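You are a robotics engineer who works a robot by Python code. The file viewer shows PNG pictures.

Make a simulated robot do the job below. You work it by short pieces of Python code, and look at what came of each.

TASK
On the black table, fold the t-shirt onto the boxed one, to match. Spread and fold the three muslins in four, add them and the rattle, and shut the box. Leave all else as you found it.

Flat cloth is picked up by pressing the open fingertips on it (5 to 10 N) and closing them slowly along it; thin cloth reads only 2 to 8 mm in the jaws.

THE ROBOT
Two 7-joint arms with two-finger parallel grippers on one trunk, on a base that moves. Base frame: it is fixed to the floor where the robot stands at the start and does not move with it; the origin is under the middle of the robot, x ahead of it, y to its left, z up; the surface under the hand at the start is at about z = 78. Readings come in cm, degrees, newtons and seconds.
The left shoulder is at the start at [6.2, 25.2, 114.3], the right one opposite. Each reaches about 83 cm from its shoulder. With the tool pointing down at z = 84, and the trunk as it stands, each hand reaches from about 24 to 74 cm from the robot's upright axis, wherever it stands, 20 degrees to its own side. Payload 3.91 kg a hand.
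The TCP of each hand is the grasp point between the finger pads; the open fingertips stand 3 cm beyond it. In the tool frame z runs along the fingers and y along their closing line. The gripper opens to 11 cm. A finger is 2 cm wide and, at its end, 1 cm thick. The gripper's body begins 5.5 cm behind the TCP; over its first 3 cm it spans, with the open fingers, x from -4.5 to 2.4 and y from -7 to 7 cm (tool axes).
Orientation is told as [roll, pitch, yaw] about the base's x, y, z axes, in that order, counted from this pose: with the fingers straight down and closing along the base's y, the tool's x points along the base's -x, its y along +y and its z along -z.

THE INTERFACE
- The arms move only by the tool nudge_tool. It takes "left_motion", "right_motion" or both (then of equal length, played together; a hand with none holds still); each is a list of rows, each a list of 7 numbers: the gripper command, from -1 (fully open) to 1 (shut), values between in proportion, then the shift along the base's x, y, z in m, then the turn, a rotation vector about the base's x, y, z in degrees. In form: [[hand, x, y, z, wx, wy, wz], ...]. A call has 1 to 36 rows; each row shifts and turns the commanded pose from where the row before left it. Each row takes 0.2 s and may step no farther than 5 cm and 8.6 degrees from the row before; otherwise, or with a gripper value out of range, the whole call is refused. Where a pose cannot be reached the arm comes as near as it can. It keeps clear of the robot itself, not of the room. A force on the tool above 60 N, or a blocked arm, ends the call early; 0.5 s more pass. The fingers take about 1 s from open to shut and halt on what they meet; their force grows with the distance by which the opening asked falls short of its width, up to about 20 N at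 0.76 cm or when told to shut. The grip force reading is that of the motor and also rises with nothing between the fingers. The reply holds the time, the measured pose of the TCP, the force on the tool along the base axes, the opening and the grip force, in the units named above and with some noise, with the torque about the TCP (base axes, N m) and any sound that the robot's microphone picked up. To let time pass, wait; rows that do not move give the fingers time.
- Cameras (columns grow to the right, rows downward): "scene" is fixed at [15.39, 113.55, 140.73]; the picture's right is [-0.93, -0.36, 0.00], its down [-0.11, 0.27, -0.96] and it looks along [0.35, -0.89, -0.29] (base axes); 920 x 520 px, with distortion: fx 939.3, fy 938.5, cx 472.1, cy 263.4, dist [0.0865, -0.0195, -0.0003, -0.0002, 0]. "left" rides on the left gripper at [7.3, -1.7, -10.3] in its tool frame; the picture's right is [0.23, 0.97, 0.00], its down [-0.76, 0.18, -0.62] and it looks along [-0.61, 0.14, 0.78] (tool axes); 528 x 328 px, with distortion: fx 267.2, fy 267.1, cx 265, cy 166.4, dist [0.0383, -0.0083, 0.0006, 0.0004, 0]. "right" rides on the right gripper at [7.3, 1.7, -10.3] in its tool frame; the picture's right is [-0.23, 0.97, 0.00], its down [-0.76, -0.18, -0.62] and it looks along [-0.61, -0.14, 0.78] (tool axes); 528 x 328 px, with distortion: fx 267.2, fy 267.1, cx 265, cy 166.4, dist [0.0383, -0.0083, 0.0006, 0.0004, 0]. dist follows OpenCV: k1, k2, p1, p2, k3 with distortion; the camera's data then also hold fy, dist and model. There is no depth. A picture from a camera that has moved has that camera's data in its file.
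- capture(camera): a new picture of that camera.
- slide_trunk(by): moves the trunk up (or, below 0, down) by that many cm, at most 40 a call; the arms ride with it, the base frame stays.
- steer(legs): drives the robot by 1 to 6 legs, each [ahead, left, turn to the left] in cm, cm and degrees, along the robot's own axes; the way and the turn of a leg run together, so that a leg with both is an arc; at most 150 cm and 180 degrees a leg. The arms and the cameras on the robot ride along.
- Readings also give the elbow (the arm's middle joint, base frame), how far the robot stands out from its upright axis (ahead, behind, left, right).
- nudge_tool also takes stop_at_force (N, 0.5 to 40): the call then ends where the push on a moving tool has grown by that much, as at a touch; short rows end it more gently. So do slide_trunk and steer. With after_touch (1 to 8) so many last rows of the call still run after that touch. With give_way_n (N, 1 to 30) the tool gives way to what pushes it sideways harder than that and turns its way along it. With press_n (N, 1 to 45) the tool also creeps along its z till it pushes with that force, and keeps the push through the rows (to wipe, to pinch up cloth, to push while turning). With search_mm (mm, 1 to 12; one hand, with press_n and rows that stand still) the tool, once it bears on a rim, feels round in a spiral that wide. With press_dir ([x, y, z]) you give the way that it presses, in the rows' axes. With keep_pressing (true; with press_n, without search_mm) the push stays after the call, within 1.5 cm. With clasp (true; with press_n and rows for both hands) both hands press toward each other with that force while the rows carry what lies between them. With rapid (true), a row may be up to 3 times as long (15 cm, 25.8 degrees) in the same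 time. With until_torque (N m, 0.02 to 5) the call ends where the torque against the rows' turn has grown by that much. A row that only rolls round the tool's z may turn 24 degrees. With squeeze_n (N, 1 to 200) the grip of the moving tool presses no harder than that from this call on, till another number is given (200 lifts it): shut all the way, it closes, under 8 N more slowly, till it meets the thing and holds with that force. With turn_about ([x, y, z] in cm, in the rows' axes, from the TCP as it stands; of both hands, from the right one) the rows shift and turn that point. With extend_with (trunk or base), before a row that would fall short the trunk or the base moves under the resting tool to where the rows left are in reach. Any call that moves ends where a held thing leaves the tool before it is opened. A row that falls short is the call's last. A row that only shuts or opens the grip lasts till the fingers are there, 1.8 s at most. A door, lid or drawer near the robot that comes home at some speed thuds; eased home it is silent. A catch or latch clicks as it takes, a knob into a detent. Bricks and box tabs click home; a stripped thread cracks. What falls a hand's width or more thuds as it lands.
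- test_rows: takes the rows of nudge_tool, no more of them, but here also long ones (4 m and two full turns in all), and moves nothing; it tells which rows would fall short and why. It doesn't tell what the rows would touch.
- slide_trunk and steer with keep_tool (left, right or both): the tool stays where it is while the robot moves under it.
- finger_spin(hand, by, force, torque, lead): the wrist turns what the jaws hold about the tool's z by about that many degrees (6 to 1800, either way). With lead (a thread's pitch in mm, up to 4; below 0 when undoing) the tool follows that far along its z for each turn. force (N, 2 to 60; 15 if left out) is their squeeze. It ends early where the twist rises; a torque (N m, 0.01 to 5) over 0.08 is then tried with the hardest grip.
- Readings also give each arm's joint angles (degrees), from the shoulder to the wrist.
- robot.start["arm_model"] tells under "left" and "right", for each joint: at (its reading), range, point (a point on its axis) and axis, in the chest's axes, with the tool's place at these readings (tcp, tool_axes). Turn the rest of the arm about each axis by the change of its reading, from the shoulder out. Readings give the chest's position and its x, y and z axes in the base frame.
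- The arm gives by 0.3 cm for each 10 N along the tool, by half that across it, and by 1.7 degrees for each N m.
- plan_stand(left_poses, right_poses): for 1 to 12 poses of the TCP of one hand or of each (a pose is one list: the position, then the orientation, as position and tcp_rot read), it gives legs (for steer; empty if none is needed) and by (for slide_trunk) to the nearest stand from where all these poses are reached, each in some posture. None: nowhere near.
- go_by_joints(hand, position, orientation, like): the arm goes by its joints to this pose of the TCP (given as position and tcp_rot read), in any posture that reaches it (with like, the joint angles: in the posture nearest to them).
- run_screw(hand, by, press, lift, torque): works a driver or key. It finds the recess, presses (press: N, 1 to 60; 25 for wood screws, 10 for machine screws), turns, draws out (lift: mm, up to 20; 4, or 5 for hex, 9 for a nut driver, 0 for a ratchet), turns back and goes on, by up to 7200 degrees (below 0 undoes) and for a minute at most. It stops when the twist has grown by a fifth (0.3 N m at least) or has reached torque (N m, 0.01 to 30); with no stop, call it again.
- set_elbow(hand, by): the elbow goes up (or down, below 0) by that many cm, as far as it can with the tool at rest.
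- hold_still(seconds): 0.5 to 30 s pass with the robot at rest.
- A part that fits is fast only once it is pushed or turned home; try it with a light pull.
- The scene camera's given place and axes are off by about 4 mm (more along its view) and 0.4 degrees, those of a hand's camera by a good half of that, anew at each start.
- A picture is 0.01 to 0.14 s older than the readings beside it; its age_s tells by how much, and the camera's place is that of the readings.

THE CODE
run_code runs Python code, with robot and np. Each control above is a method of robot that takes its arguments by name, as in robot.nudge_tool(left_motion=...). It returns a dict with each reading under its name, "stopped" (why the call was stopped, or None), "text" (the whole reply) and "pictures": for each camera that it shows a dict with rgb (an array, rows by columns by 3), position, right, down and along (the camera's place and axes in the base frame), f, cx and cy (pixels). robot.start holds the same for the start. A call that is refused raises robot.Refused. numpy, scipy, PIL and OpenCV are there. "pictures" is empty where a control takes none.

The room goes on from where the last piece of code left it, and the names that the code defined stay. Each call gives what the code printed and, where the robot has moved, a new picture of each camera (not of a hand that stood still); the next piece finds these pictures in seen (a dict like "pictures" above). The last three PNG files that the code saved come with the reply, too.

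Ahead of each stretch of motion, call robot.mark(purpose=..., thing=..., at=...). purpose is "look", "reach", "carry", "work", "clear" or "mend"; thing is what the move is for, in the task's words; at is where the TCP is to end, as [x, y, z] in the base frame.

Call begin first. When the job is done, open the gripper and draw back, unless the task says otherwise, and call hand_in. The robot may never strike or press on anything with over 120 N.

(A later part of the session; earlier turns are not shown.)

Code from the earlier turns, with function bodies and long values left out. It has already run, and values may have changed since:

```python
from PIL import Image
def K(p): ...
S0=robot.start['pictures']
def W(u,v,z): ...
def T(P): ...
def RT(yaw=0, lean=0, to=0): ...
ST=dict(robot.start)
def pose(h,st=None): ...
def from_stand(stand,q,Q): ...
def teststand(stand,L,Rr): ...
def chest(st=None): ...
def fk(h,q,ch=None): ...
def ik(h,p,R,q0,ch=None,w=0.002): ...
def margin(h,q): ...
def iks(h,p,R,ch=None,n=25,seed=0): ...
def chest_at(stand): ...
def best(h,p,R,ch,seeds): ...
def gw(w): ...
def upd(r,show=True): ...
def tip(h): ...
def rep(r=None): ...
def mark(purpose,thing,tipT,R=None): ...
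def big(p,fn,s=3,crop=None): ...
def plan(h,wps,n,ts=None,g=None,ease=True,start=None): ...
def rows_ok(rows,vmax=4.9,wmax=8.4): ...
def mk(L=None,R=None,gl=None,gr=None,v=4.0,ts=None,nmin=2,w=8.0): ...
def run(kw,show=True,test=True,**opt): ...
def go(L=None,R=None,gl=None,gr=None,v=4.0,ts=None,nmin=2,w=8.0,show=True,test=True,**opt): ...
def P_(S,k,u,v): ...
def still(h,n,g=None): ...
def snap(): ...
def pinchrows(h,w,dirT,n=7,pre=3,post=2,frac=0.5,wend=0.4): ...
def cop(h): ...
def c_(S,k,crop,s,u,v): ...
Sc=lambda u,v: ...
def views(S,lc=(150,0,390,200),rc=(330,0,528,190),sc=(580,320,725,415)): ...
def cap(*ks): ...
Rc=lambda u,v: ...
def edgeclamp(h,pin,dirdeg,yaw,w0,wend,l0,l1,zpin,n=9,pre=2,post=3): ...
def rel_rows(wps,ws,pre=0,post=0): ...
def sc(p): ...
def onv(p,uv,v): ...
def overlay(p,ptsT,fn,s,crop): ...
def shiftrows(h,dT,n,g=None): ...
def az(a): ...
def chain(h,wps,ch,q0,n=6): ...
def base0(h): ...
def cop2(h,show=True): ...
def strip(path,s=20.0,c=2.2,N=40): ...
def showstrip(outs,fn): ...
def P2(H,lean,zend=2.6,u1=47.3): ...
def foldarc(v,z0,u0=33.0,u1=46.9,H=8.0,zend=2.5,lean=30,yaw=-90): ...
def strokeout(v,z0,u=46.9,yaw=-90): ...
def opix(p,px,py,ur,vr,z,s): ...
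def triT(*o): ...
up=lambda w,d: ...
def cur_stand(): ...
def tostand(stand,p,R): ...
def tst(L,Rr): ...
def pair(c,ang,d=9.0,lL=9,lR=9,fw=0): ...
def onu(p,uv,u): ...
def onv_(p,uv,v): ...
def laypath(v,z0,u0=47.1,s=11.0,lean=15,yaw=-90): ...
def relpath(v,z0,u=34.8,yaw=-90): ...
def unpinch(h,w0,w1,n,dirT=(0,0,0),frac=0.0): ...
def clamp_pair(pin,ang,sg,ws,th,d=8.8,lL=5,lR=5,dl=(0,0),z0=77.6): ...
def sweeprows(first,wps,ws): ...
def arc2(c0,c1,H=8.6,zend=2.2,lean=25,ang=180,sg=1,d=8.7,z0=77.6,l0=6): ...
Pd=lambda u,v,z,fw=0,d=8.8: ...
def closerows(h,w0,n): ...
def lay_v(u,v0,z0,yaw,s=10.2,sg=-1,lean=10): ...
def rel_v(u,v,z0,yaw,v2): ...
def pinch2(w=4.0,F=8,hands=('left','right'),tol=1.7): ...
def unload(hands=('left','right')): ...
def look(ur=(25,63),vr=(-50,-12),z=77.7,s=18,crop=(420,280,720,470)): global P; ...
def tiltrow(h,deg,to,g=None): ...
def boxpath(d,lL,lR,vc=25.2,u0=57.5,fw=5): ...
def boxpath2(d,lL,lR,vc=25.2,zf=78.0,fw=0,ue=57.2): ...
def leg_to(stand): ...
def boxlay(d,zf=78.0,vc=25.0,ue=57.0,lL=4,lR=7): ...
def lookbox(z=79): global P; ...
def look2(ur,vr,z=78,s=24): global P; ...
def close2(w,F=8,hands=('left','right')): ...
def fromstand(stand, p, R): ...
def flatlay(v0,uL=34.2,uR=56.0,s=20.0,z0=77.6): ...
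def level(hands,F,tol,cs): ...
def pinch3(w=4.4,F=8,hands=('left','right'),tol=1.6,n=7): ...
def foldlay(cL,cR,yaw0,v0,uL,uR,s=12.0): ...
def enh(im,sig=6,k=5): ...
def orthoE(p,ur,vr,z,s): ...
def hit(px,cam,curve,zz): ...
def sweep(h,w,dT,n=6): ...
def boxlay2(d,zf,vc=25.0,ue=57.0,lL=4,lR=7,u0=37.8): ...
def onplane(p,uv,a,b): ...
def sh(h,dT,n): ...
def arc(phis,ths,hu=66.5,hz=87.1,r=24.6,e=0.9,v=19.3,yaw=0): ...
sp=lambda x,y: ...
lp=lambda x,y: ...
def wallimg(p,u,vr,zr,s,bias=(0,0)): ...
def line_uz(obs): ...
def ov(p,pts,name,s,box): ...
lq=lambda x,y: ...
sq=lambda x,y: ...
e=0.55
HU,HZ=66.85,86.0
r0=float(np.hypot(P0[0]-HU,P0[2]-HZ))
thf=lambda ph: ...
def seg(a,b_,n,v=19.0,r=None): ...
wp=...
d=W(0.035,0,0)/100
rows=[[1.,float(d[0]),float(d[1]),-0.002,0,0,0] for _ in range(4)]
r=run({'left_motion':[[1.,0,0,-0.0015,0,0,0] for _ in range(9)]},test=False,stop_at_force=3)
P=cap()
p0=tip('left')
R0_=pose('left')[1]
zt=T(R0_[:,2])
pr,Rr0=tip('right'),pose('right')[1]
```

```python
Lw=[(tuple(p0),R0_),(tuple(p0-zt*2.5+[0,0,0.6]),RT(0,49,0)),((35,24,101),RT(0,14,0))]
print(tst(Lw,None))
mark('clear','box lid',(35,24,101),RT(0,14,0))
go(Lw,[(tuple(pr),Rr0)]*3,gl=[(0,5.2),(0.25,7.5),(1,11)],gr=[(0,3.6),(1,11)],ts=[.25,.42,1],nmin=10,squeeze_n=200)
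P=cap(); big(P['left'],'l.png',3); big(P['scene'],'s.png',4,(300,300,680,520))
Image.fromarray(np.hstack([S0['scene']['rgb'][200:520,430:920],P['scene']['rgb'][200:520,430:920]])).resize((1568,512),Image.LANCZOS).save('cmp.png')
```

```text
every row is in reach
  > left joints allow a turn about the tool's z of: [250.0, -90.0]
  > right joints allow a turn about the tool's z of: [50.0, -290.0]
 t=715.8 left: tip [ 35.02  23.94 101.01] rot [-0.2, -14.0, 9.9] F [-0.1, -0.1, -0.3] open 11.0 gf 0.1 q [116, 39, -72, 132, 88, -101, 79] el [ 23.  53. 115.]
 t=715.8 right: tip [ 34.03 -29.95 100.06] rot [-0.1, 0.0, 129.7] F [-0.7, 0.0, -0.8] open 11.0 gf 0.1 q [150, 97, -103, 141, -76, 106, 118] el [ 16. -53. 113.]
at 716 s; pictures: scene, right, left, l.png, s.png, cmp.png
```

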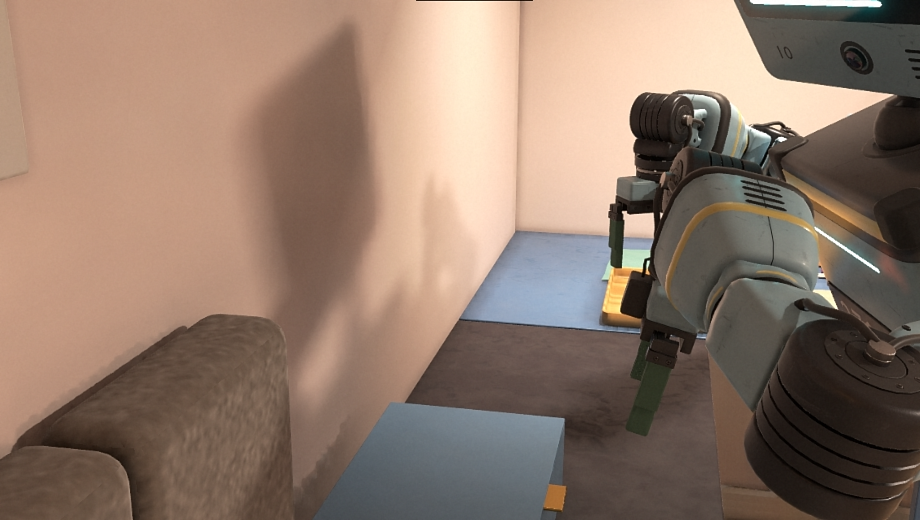

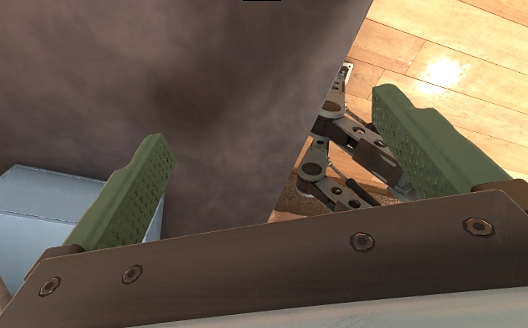

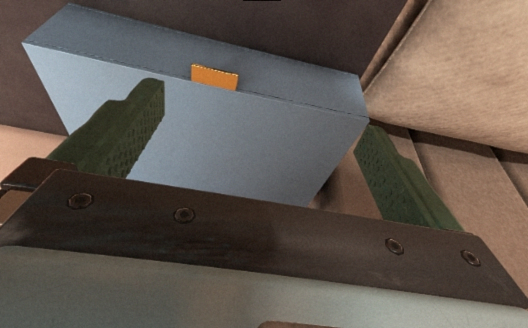

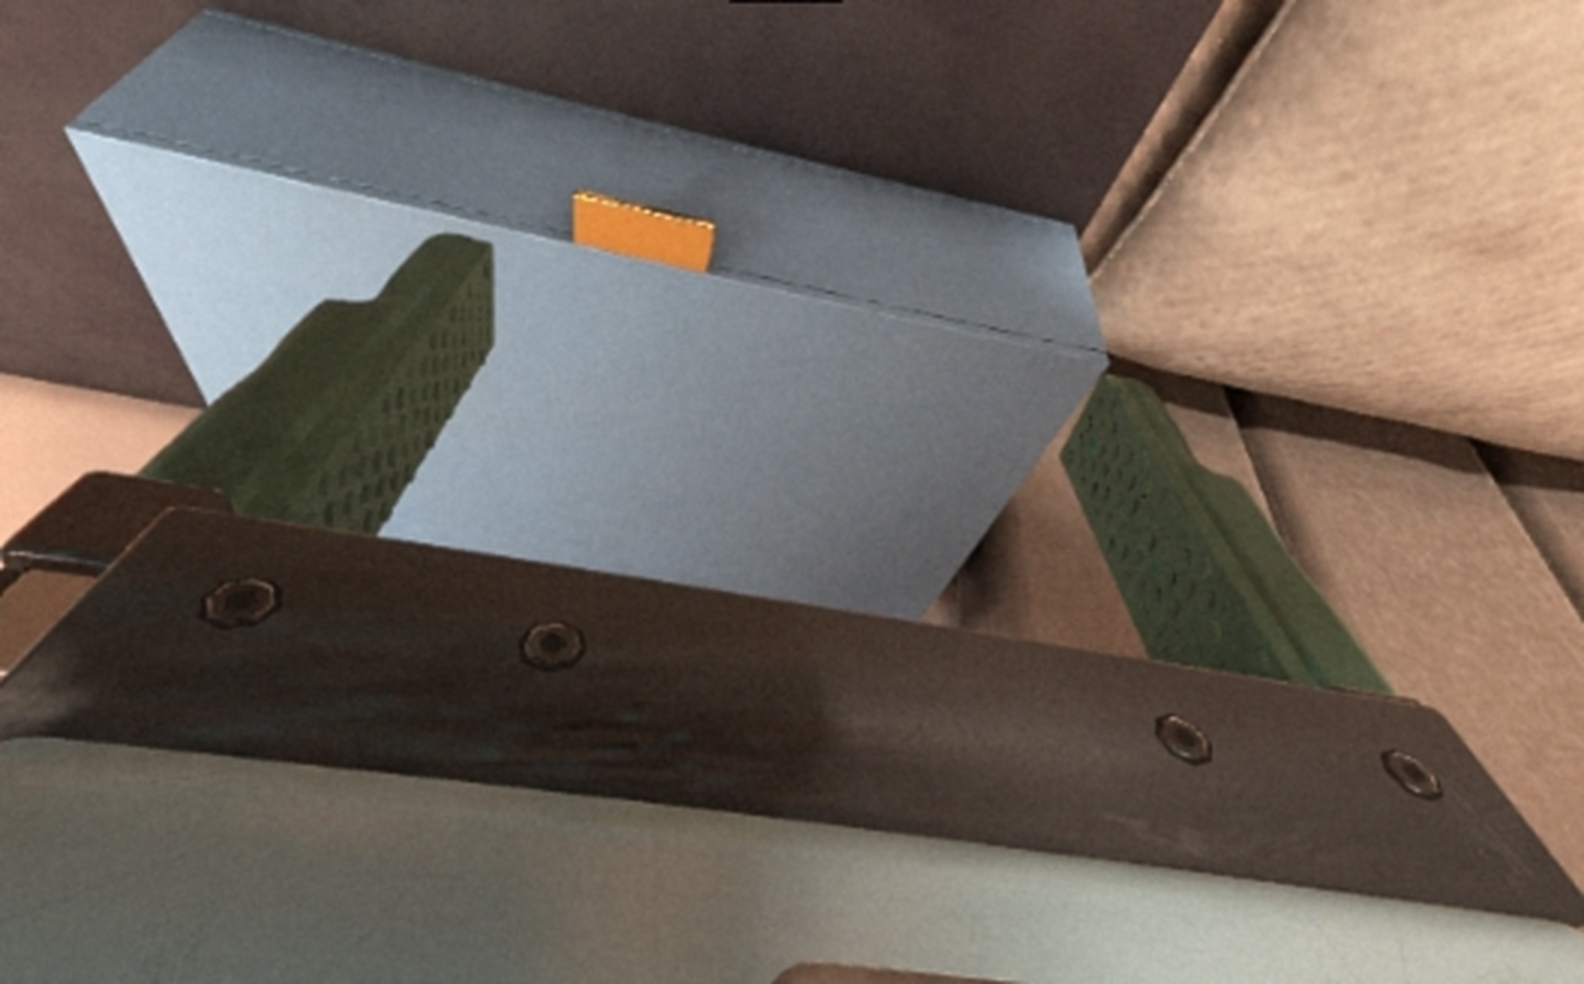

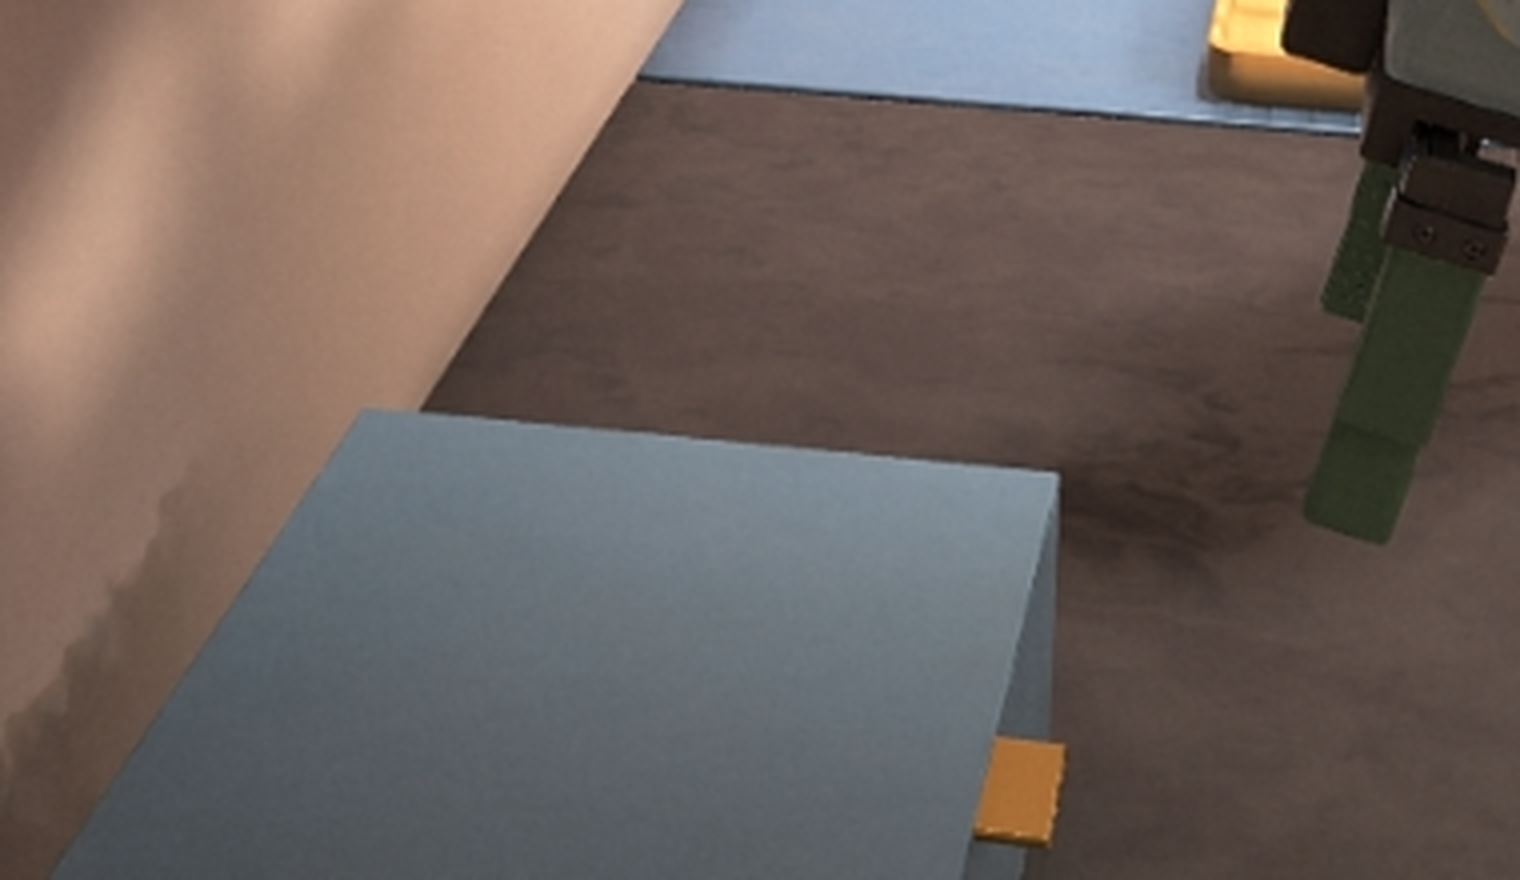

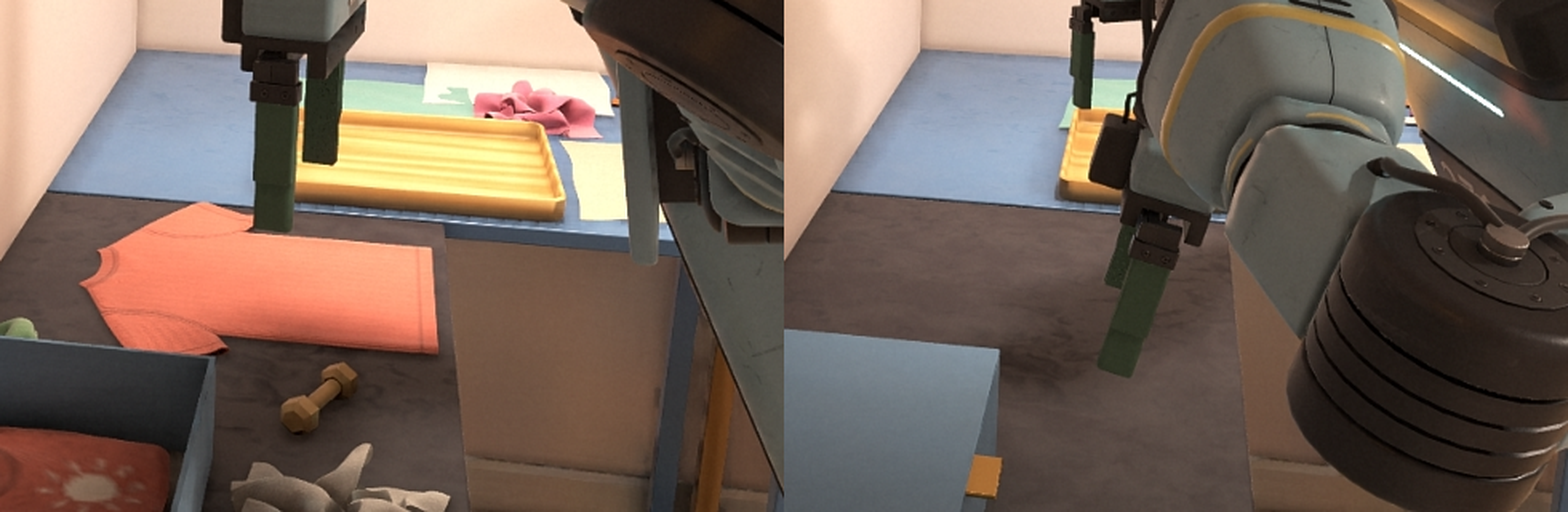

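Request:
hand_in()

```text
Handed in.
```

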